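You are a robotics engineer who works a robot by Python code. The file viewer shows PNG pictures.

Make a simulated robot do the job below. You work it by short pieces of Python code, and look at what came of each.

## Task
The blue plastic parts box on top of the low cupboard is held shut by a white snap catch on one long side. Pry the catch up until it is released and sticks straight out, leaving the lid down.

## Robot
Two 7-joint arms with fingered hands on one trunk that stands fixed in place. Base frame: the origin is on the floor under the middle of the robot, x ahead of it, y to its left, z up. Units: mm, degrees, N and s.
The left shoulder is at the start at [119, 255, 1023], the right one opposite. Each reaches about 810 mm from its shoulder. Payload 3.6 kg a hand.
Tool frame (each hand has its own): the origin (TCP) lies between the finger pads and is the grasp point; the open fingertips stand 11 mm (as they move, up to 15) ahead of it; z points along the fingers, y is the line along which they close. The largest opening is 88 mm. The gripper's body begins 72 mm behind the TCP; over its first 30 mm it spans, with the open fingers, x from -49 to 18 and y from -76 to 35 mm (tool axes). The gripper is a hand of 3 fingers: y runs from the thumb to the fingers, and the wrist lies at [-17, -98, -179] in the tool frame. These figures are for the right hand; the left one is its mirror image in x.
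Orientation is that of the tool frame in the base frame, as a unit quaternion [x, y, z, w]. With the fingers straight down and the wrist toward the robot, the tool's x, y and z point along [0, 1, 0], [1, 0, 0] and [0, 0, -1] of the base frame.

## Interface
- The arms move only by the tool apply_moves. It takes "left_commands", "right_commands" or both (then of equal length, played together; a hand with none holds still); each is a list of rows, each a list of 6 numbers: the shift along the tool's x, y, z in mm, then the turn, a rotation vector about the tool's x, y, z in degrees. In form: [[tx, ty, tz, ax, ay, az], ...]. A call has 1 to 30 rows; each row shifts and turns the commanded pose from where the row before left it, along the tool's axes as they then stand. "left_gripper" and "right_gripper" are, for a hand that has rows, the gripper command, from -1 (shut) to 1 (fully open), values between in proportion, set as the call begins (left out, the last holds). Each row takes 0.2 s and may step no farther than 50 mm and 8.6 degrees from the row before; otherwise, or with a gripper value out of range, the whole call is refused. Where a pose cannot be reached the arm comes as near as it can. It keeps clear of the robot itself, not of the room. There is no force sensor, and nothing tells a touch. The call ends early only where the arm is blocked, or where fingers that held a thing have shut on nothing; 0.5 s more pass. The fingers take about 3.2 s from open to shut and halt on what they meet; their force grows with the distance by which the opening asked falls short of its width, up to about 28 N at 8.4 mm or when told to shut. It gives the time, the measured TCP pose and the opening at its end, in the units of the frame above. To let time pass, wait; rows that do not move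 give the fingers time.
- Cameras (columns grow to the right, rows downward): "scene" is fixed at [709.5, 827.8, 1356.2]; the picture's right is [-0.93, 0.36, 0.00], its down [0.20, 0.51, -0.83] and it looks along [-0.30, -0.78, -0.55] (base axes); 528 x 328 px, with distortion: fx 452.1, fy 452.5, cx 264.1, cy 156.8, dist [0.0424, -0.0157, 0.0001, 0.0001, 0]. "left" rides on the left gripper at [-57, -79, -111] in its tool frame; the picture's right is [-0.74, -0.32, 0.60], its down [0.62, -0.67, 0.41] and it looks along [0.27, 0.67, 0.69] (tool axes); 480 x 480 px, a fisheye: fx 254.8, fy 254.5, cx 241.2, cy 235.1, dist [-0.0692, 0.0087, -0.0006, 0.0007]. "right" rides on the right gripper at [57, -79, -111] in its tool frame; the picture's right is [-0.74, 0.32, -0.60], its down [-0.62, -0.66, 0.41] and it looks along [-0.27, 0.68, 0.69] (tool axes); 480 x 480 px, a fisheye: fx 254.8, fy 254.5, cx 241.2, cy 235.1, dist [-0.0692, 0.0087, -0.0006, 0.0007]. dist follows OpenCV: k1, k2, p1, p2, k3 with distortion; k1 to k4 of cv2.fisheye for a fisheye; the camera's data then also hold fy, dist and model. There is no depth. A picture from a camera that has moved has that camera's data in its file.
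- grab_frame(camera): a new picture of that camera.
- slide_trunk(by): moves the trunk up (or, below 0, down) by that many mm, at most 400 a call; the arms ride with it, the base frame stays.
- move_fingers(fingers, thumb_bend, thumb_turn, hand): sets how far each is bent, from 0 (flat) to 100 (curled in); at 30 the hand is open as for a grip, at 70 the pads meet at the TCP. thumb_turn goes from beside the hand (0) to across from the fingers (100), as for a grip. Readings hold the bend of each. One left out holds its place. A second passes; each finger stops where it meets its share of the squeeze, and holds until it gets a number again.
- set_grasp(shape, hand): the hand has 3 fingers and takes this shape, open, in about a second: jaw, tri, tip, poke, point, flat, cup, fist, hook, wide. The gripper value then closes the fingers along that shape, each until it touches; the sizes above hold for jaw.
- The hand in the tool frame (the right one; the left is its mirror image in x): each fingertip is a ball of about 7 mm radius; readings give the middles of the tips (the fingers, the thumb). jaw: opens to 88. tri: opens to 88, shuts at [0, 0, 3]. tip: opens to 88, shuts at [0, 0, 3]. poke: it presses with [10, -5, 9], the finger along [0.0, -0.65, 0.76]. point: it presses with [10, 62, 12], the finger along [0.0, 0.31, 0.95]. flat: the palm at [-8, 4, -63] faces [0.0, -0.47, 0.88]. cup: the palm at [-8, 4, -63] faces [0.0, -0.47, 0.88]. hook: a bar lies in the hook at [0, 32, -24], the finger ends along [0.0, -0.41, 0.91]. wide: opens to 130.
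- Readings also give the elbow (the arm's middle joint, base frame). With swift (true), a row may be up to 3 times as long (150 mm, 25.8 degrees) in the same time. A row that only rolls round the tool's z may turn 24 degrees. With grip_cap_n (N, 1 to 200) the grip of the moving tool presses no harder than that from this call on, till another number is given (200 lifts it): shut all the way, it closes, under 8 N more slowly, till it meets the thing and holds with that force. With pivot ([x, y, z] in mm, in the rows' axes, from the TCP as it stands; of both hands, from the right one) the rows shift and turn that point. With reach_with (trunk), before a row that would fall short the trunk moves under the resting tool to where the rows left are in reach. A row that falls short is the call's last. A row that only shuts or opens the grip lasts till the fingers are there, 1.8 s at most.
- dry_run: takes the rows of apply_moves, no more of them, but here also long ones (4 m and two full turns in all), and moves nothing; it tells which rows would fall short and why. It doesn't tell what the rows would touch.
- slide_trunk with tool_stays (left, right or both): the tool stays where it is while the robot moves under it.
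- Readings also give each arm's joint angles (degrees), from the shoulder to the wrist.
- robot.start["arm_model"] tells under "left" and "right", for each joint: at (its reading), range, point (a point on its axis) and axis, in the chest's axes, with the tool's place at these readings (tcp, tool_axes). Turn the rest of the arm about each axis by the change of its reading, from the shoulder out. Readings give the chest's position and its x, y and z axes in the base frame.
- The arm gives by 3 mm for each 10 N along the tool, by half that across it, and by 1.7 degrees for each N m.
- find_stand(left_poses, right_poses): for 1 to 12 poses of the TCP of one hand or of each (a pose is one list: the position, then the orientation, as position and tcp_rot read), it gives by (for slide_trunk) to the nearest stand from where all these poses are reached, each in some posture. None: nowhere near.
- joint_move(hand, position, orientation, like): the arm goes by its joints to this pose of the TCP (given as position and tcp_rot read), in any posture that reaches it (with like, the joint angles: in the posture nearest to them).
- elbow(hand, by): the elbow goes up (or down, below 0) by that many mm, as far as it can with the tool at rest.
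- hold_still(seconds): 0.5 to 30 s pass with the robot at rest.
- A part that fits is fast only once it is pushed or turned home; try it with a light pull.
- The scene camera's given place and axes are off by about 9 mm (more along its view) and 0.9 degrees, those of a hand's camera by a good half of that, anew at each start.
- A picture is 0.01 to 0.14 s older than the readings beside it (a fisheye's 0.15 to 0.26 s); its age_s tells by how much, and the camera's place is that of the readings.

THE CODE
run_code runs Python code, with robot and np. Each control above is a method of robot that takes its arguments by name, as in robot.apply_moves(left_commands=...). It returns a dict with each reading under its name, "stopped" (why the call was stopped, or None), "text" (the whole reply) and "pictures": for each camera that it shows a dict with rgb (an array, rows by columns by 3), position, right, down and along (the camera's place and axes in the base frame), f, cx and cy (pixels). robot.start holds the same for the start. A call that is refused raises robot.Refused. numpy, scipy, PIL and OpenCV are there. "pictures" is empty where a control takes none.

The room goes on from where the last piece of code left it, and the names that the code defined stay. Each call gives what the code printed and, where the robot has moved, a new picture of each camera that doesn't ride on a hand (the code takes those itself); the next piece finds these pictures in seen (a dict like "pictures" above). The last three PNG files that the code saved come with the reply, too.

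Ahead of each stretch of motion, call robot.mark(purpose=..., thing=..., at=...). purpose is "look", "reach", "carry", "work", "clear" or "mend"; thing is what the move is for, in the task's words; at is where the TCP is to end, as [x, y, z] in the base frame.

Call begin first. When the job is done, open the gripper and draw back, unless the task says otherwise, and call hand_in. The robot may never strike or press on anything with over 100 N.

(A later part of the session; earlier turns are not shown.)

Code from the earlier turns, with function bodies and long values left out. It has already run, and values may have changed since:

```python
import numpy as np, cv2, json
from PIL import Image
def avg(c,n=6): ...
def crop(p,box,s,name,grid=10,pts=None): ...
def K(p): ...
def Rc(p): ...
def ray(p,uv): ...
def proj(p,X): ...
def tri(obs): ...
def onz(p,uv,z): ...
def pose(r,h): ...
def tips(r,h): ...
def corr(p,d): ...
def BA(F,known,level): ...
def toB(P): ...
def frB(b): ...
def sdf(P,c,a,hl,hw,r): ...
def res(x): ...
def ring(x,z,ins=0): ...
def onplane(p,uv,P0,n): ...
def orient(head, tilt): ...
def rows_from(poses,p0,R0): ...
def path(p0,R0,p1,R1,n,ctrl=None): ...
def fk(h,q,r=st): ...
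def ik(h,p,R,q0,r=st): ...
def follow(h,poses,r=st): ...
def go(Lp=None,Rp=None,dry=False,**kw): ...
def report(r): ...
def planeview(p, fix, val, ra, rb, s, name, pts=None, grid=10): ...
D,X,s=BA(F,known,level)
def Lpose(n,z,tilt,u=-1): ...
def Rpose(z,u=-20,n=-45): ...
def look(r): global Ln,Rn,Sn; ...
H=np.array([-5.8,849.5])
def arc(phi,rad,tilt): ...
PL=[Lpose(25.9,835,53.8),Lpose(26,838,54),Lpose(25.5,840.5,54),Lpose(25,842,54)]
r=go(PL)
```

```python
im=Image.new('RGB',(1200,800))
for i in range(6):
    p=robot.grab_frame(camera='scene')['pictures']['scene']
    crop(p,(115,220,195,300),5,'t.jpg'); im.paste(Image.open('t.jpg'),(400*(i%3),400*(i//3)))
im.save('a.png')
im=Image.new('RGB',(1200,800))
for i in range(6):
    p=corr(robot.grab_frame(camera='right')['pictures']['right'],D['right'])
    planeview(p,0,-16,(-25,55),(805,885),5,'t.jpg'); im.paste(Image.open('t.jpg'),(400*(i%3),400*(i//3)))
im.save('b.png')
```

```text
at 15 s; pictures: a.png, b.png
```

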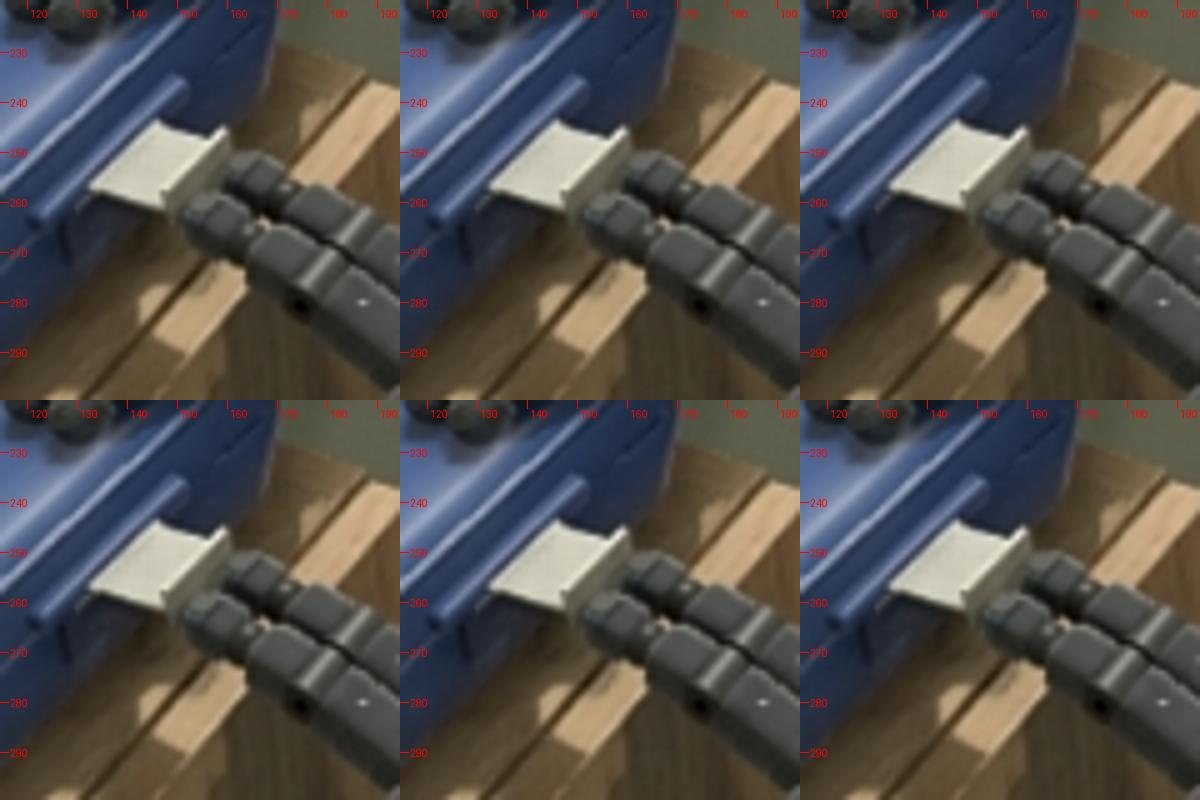

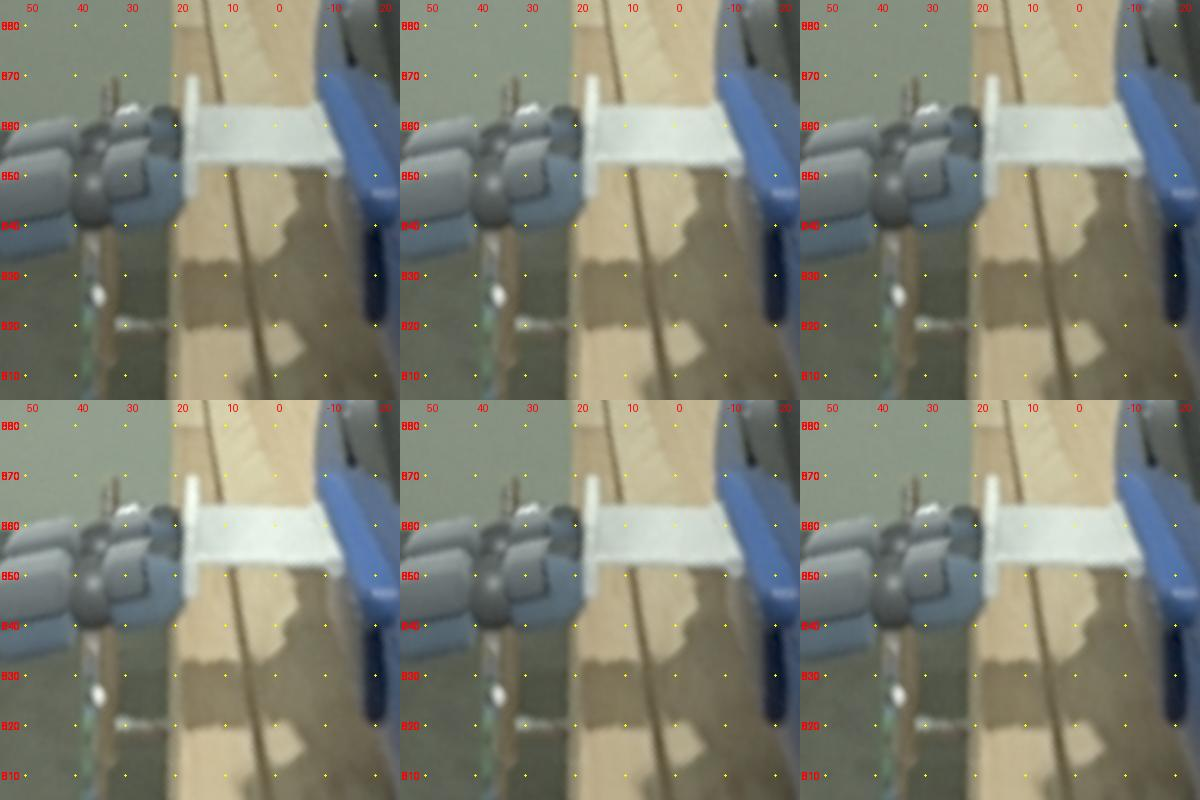

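```python
PL=[Lpose(n,z,t) for n,z,t in [(28,842,54),(34,842,54),(46,843,53.5),(64,846,52),(85,851,50),(103,856,48),(113,859,47)]]
robot.mark(purpose='clear',thing='white snap catch',at=[float(v) for v in PL[-1][0]])
r=go(PL); r7=r
look(r)
```

```text
stopped None
left tipsB [[-11.6, 113.8, 858.0], [8.4, 114.3, 857.0], [-1.2, 195.6, 741.0]] cmd tip [ -1. 113. 859.] rigid tip [ -1.1  114.4  857.79] dp [-0.68  0.72 -1.46] dR [-0.31  0.12  0.04] bend [0.0, 31.0, 99.0]
right tipsB [[-20.1, -40.3, 879.7], [-21.6, -59.7, 880.1], [-63.1, -12.5, 889.5]] cmd tip [-20.  -45.  874.5] rigid tip [-20.92 -50.07 879.61] dp [ 3.08 -3.33  3.55] dR [-1.09  0.28  0.34] bend [0.0, 70.0, 0.0]
at 17 s; pictures: scene, a.png, b.png, c.png
```

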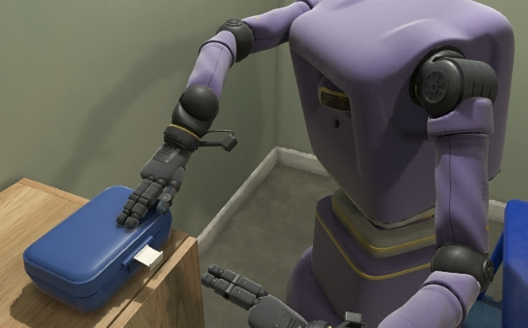

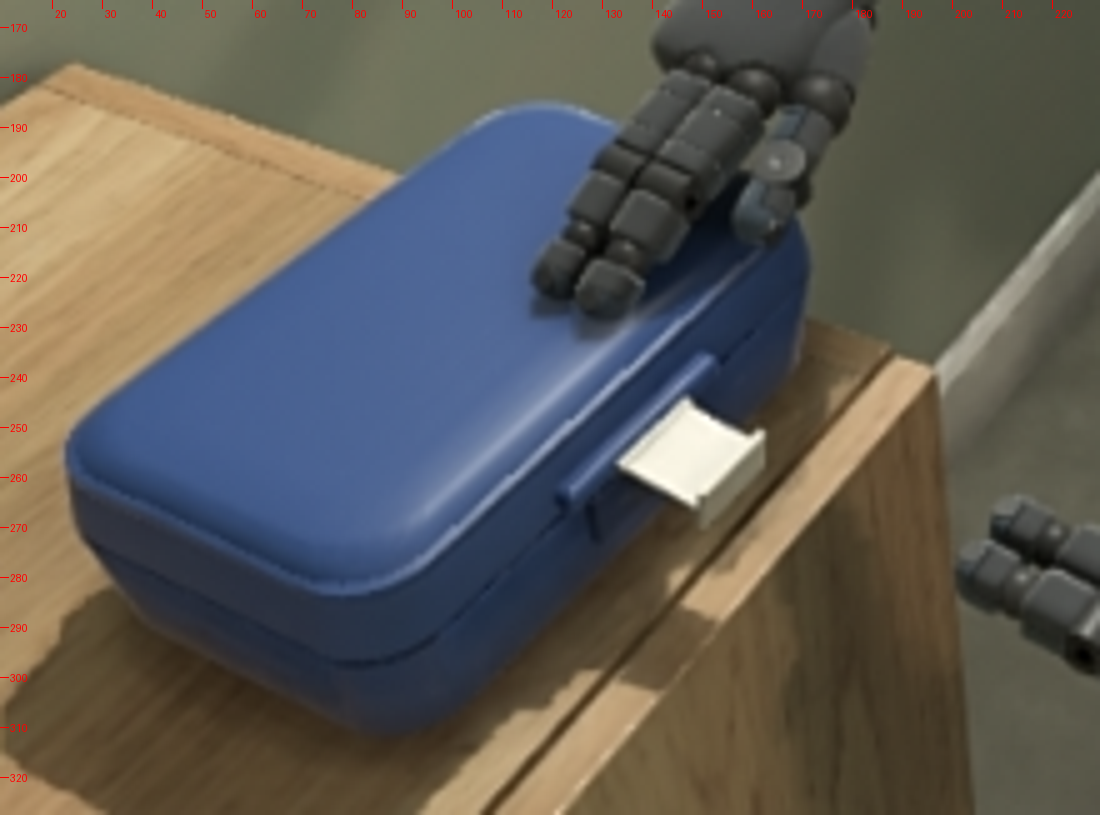

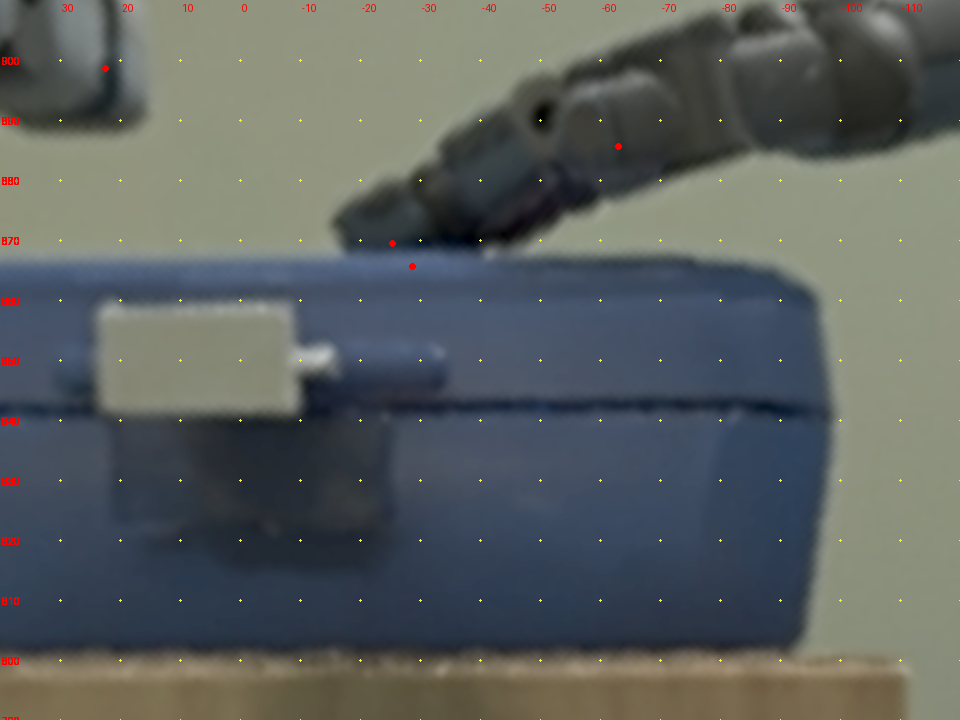

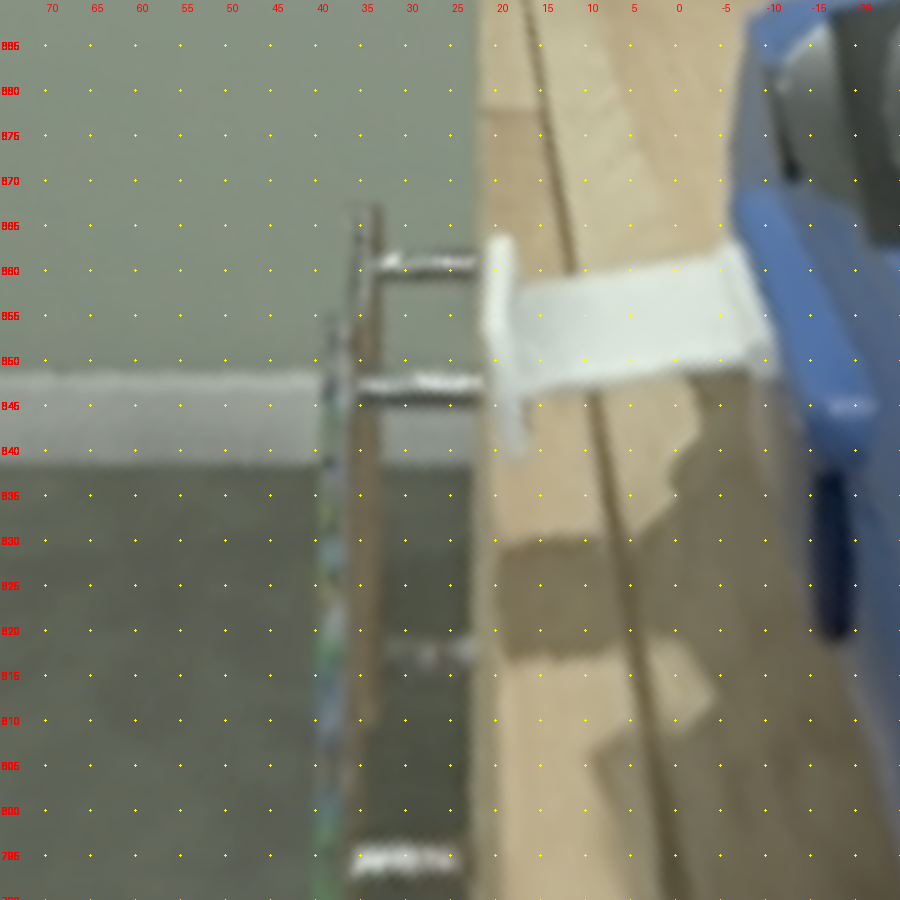

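```python
def catch_angle(p,n0=-2,n1=14):
    a=np.arange(n0,n1,.5); b=np.arange(835,872,.1); A,B=np.meshgrid(a,b)
    uv=proj(p,frB(np.c_[np.full(A.size,-16),A.ravel(),B.ravel()])).astype(np.float32).reshape(*A.shape,2)
    im=cv2.remap(p['rgb'].astype(np.float32),uv[...,0],uv[...,1],cv2.INTER_CUBIC)[...,2]
    from scipy.ndimage import gaussian_filter1d
    g=gaussian_filter1d(im,5,axis=0,order=1)
    out=[]
    for e in (b[g.argmax(0)],b[g.argmin(0)]):
        k=np.polyfit(a,e,1); out+= [90+np.degrees(np.arctan(k[0])),np.polyval(k,14)]
    return np.array(out)
print('with finger',catch_angle(p))
print('after',catch_angle(Rn))
print('now',catch_angle(corr(avg('right'),D['right'])))
Sa=avg('scene')
r=robot.hold_still(seconds=2)
print('later',catch_angle(corr(avg('right'),D['right'])))
Sb=avg('scene')
im=Image.new('RGB',(1200,600))
for i,q in enumerate([Sa,Sb]):
    crop(q,(115,228,175,288),10,'t.jpg'); im.paste(Image.open('t.jpg'),(600*i,0))
im.save('a.png')
```

```text
with finger [ 90.16 852.59  91.89 864.12]
after [ 81.09 846.87  81.51 858.84]
now [ 81.12 846.86  81.5  858.84]
later [ 80.66 847.22  81.63 859.27]
at 19 s; pictures: scene, a.png
```

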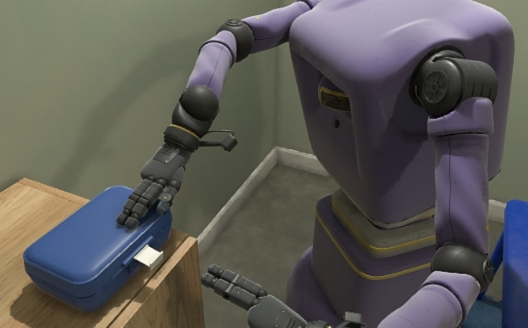

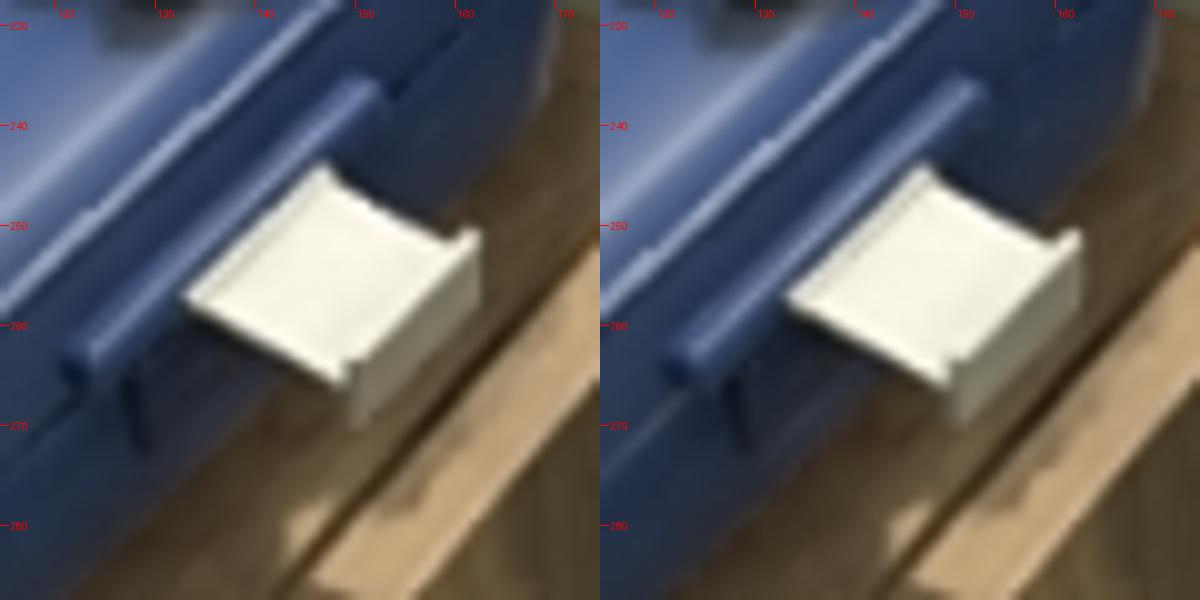

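```python
PL=[Lpose(n,z,47) for n,z in [(104,854),(86,845),(64,835.5),(44,829),(30,826.8),(21.5,827),(18,829),(17.3,832),(17.3,835),(17.3,836.8)]]
robot.mark(purpose='mend',thing='white snap catch (lift it the last degrees to level)',at=[float(v) for v in PL[-1][0]])
r=go(PL); r8=r
look(r); print(catch_angle(Rn,-3,8))
```

```text
stopped None
left tipsB [[-11.4, 15.3, 837.1], [8.6, 15.8, 836.2], [-0.8, 97.1, 720.1]] cmd tip [ -1.   17.3 836.8] rigid tip [ -0.87  15.93 836.9 ] dp [ 1.54 -1.03 -0.16] dR [-0.32  0.08  0.14] bend [0.0, 31.0, 99.0]
right tipsB [[-20.3, -39.7, 879.8], [-21.7, -59.0, 880.2], [-63.3, -11.9, 889.5]] cmd tip [-20.  -45.  874.5] rigid tip [-21.09 -49.44 879.68] dp [ 2.68 -3.13  3.55] dR [-1.14  0.18  0.22] bend [0.0, 70.0, 0.0]
[ 93.24 851.82  91.5  862.74]
at 21 s; pictures: scene, a.png, b.png, c.png
```

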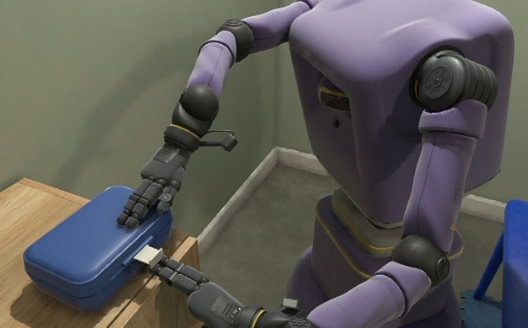

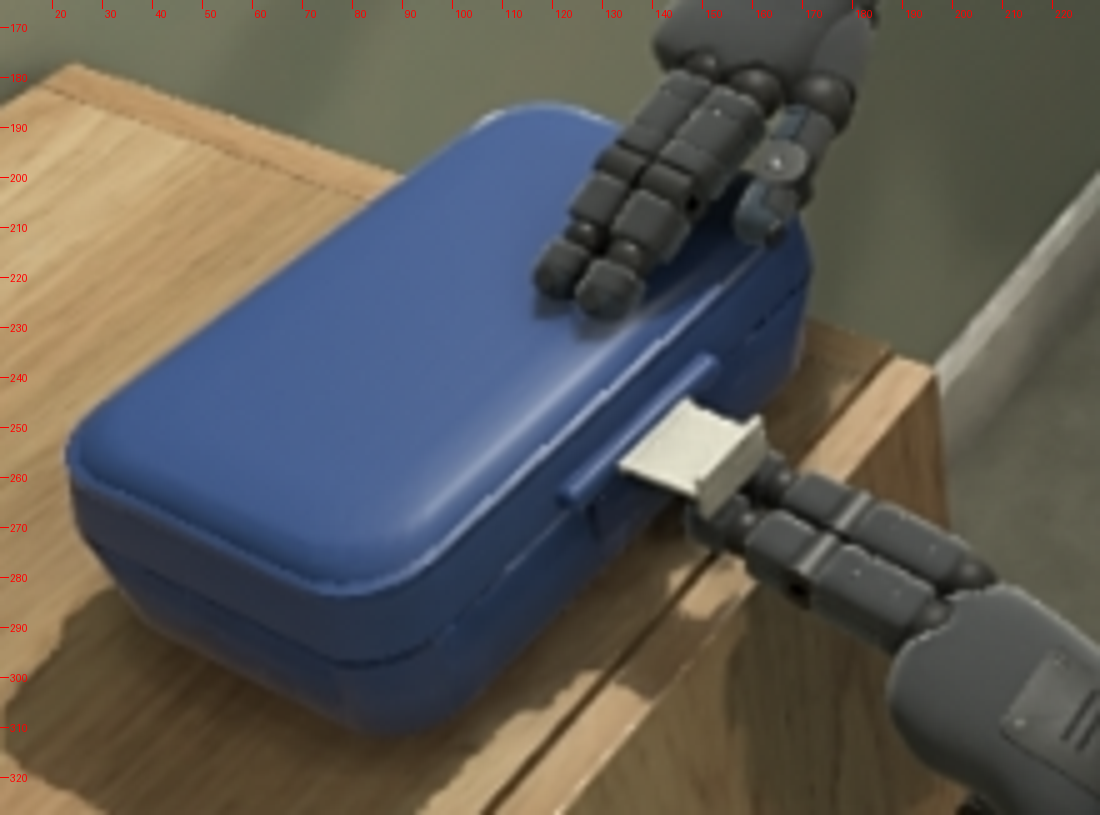

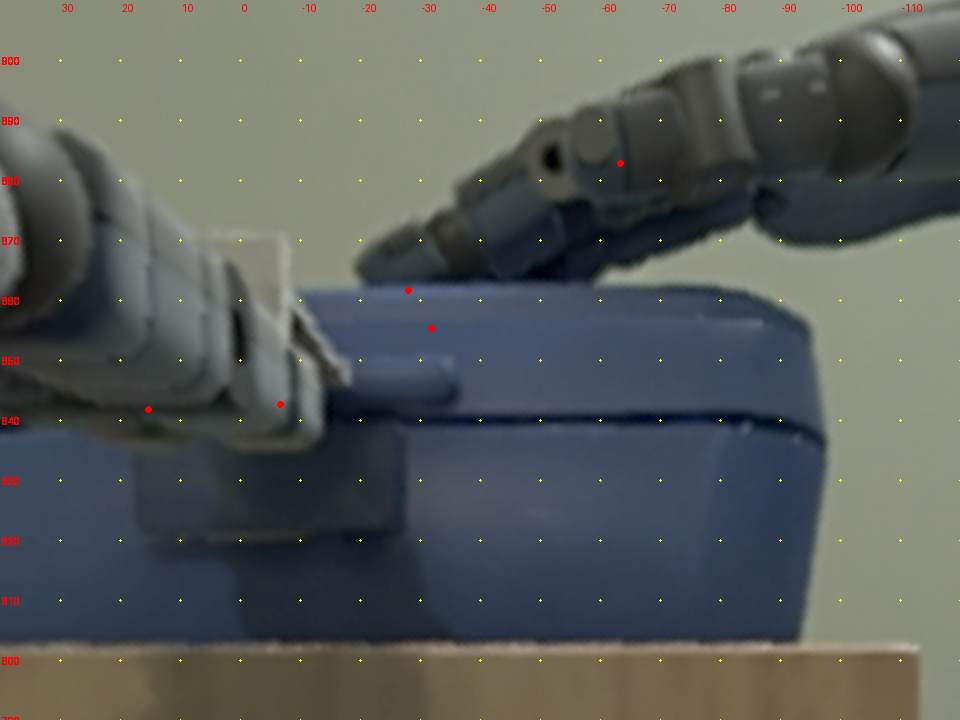

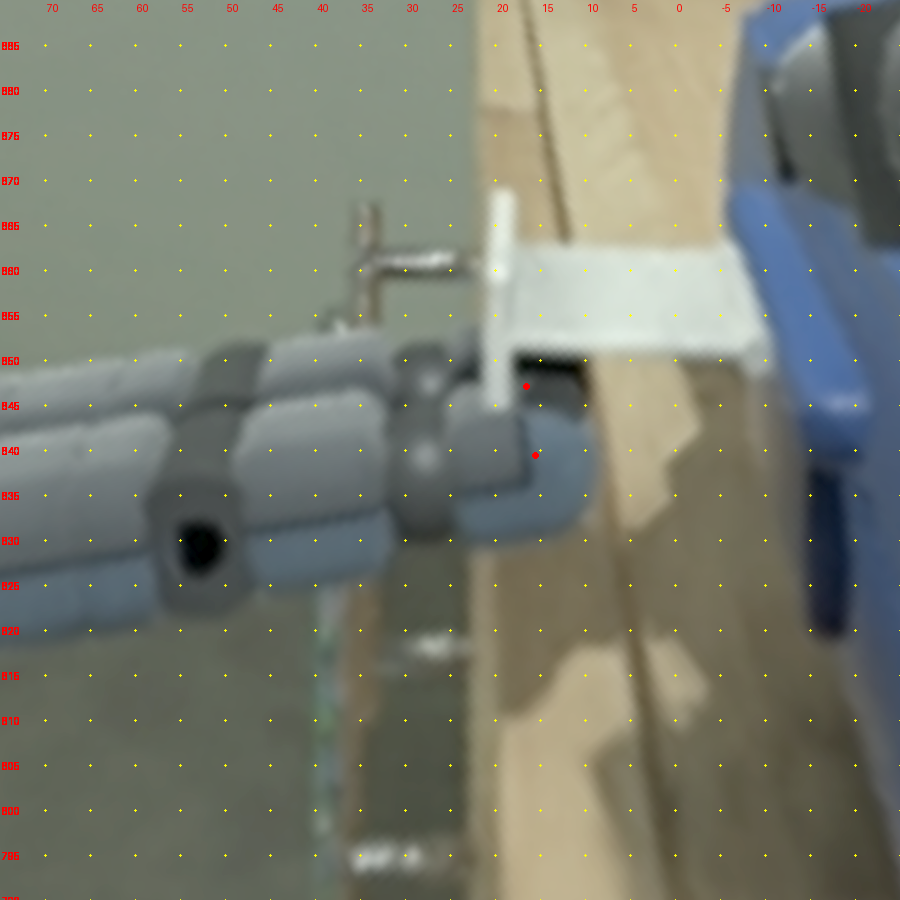

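```python
PL=[Lpose(n,z,47) for n,z in [(18,833.5),(22,829.5),(31,827.5),(46,828),(66,831),(88,836),(108,842),(124,847),(134,850),(138,851)]]
PR=[Rpose(z,u,n) for z,u,n in [(875,-20,-46),(877,-20,-48),(881,-20.5,-49),(890,-23,-49),(905,-32,-48),(923,-48,-46),(940,-68,-44),(953,-87,-42),(961,-100,-41),(964,-105,-40)]]
d=go(PL,PR,dry=True); print(d['text'])
if d['text'].startswith('every row'):
    robot.mark(purpose='clear',thing='white snap catch and box lid',at=[float(v) for v in PL[-1][0]])
    r=go(PL,PR); r9=r
    look(r); print(catch_angle(Rn,-2,12))
```

```text
every row is in reach
left fingertips at the last pose, as now bent (base frame): [[599.0, 394.0, 850.0], [613.0, 408.0, 850.0], [549.0, 461.0, 734.0]]
right fingertips at the last pose, as now bent (base frame): [[648.0, 210.0, 966.0], [661.0, 194.0, 966.0], [598.0, 199.0, 976.0]]
stopped None
left tipsB [[-10.7, 137.8, 847.4], [9.3, 138.4, 846.5], [-0.2, 219.8, 730.5]] cmd tip [ -1. 138. 851.] rigid tip [ -0.24 138.45 847.24] dp [ 0.64  0.78 -3.96] dR [-0.25  0.26  0.1 ] bend [0.0, 31.0, 100.0]
right tipsB [[-104.3, -30.8, 965.8], [-105.6, -50.1, 966.2], [-147.2, -3.2, 976.2]] cmd tip [-105.  -40.  964.] rigid tip [-105.04  -40.56  965.67] dp [ 0.41 -0.32  1.45] dR [-0.15  0.13  0.01] bend [1.0, 70.0, 0.0]
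[ 93.01 853.31  92.63 870.56]
at 23 s; pictures: scene, a.png, b.png, c.png
```

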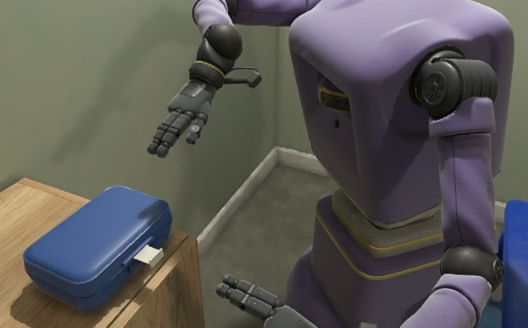

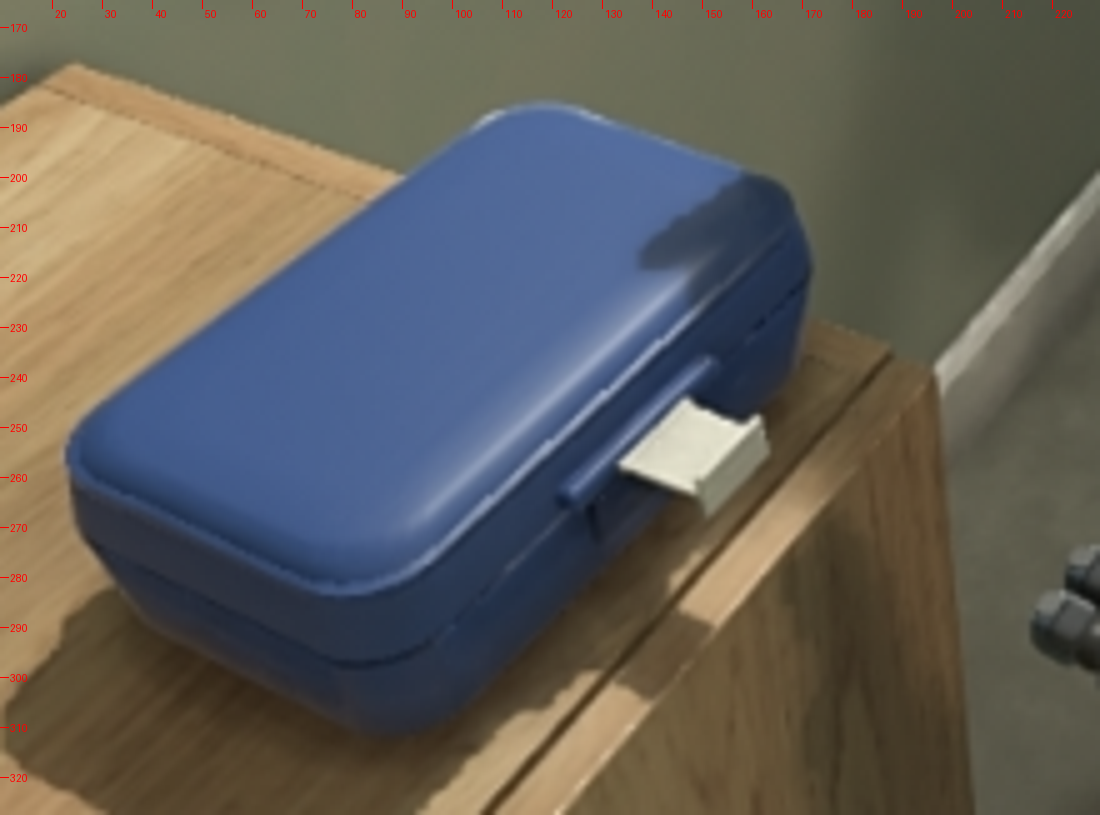

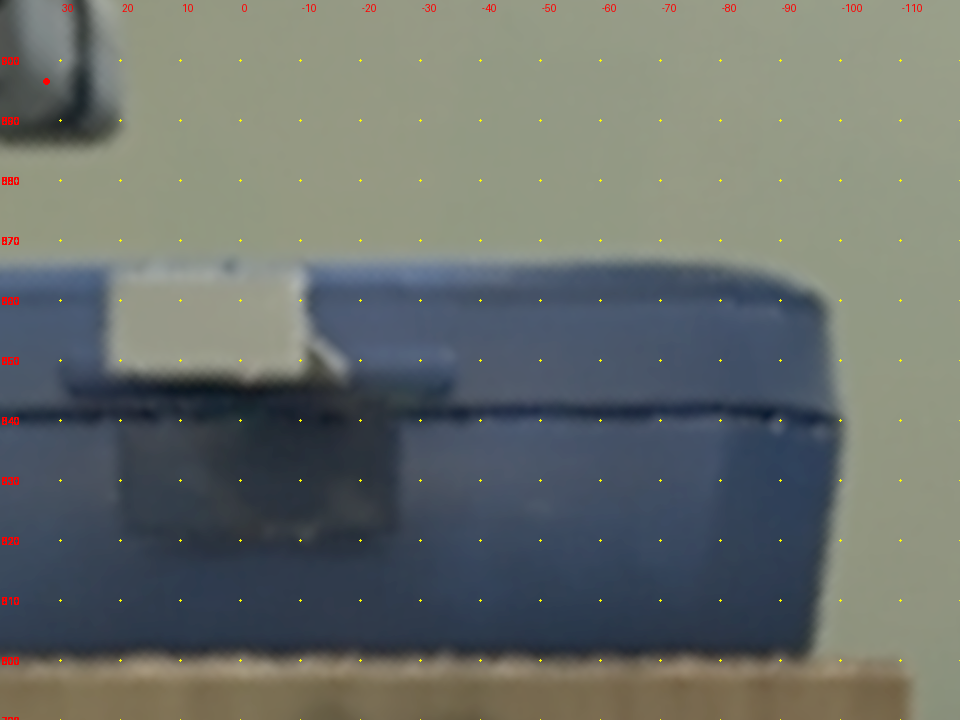

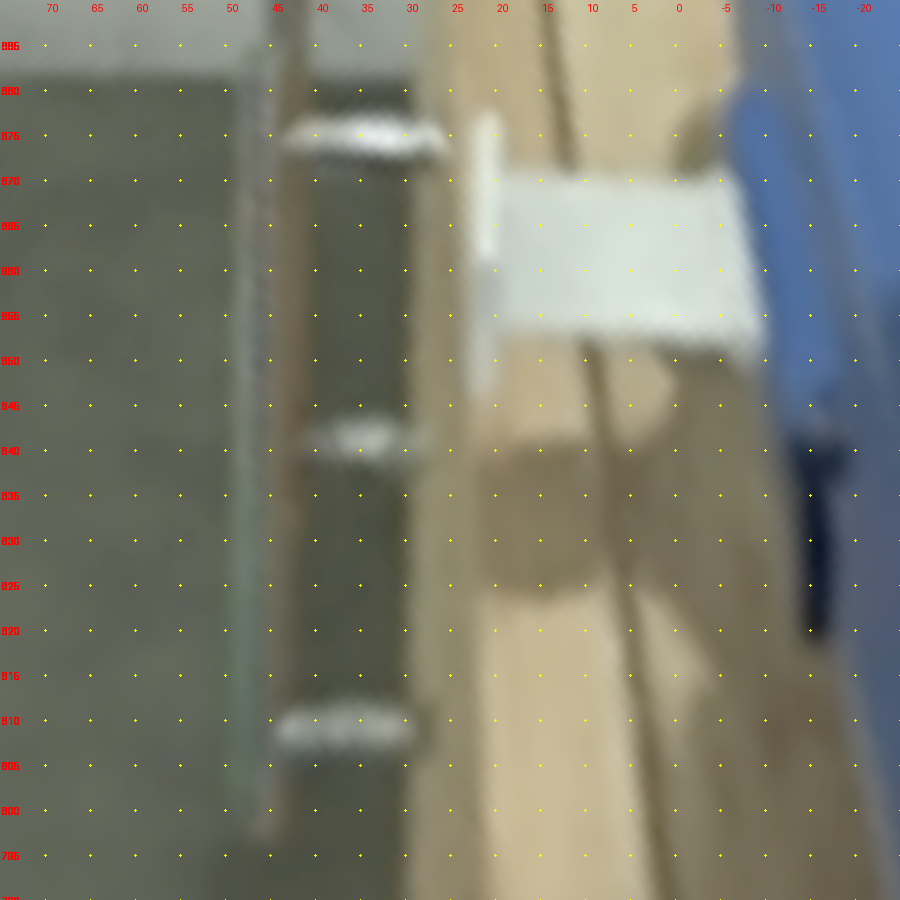

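```python
q=avg('right',2); print(catch_angle(corr(q,D['right']),-2,12))
crop(q,(0,0,480,480),2,'a.png',grid=0)
```

```text
[ 93.51 853.38  92.98 870.63]
at 23 s; pictures: a.png
```

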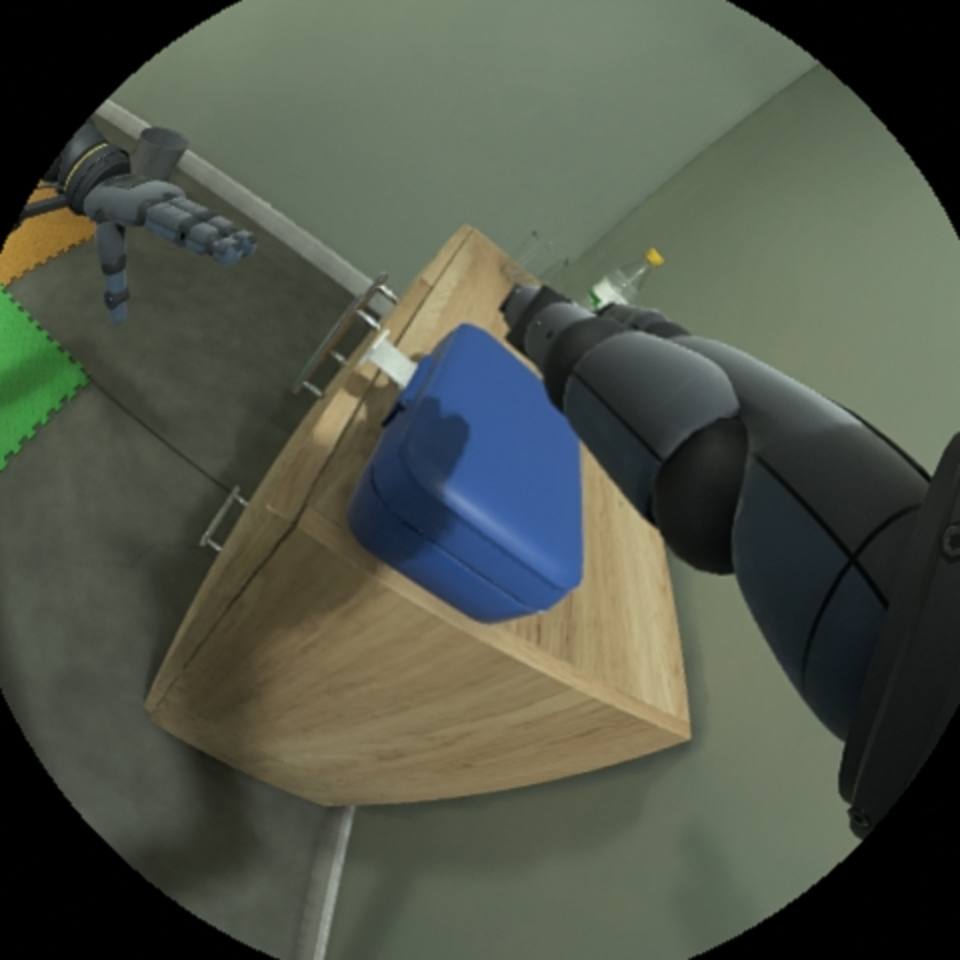

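Request:
hand_in()

```text
Handed in.
```

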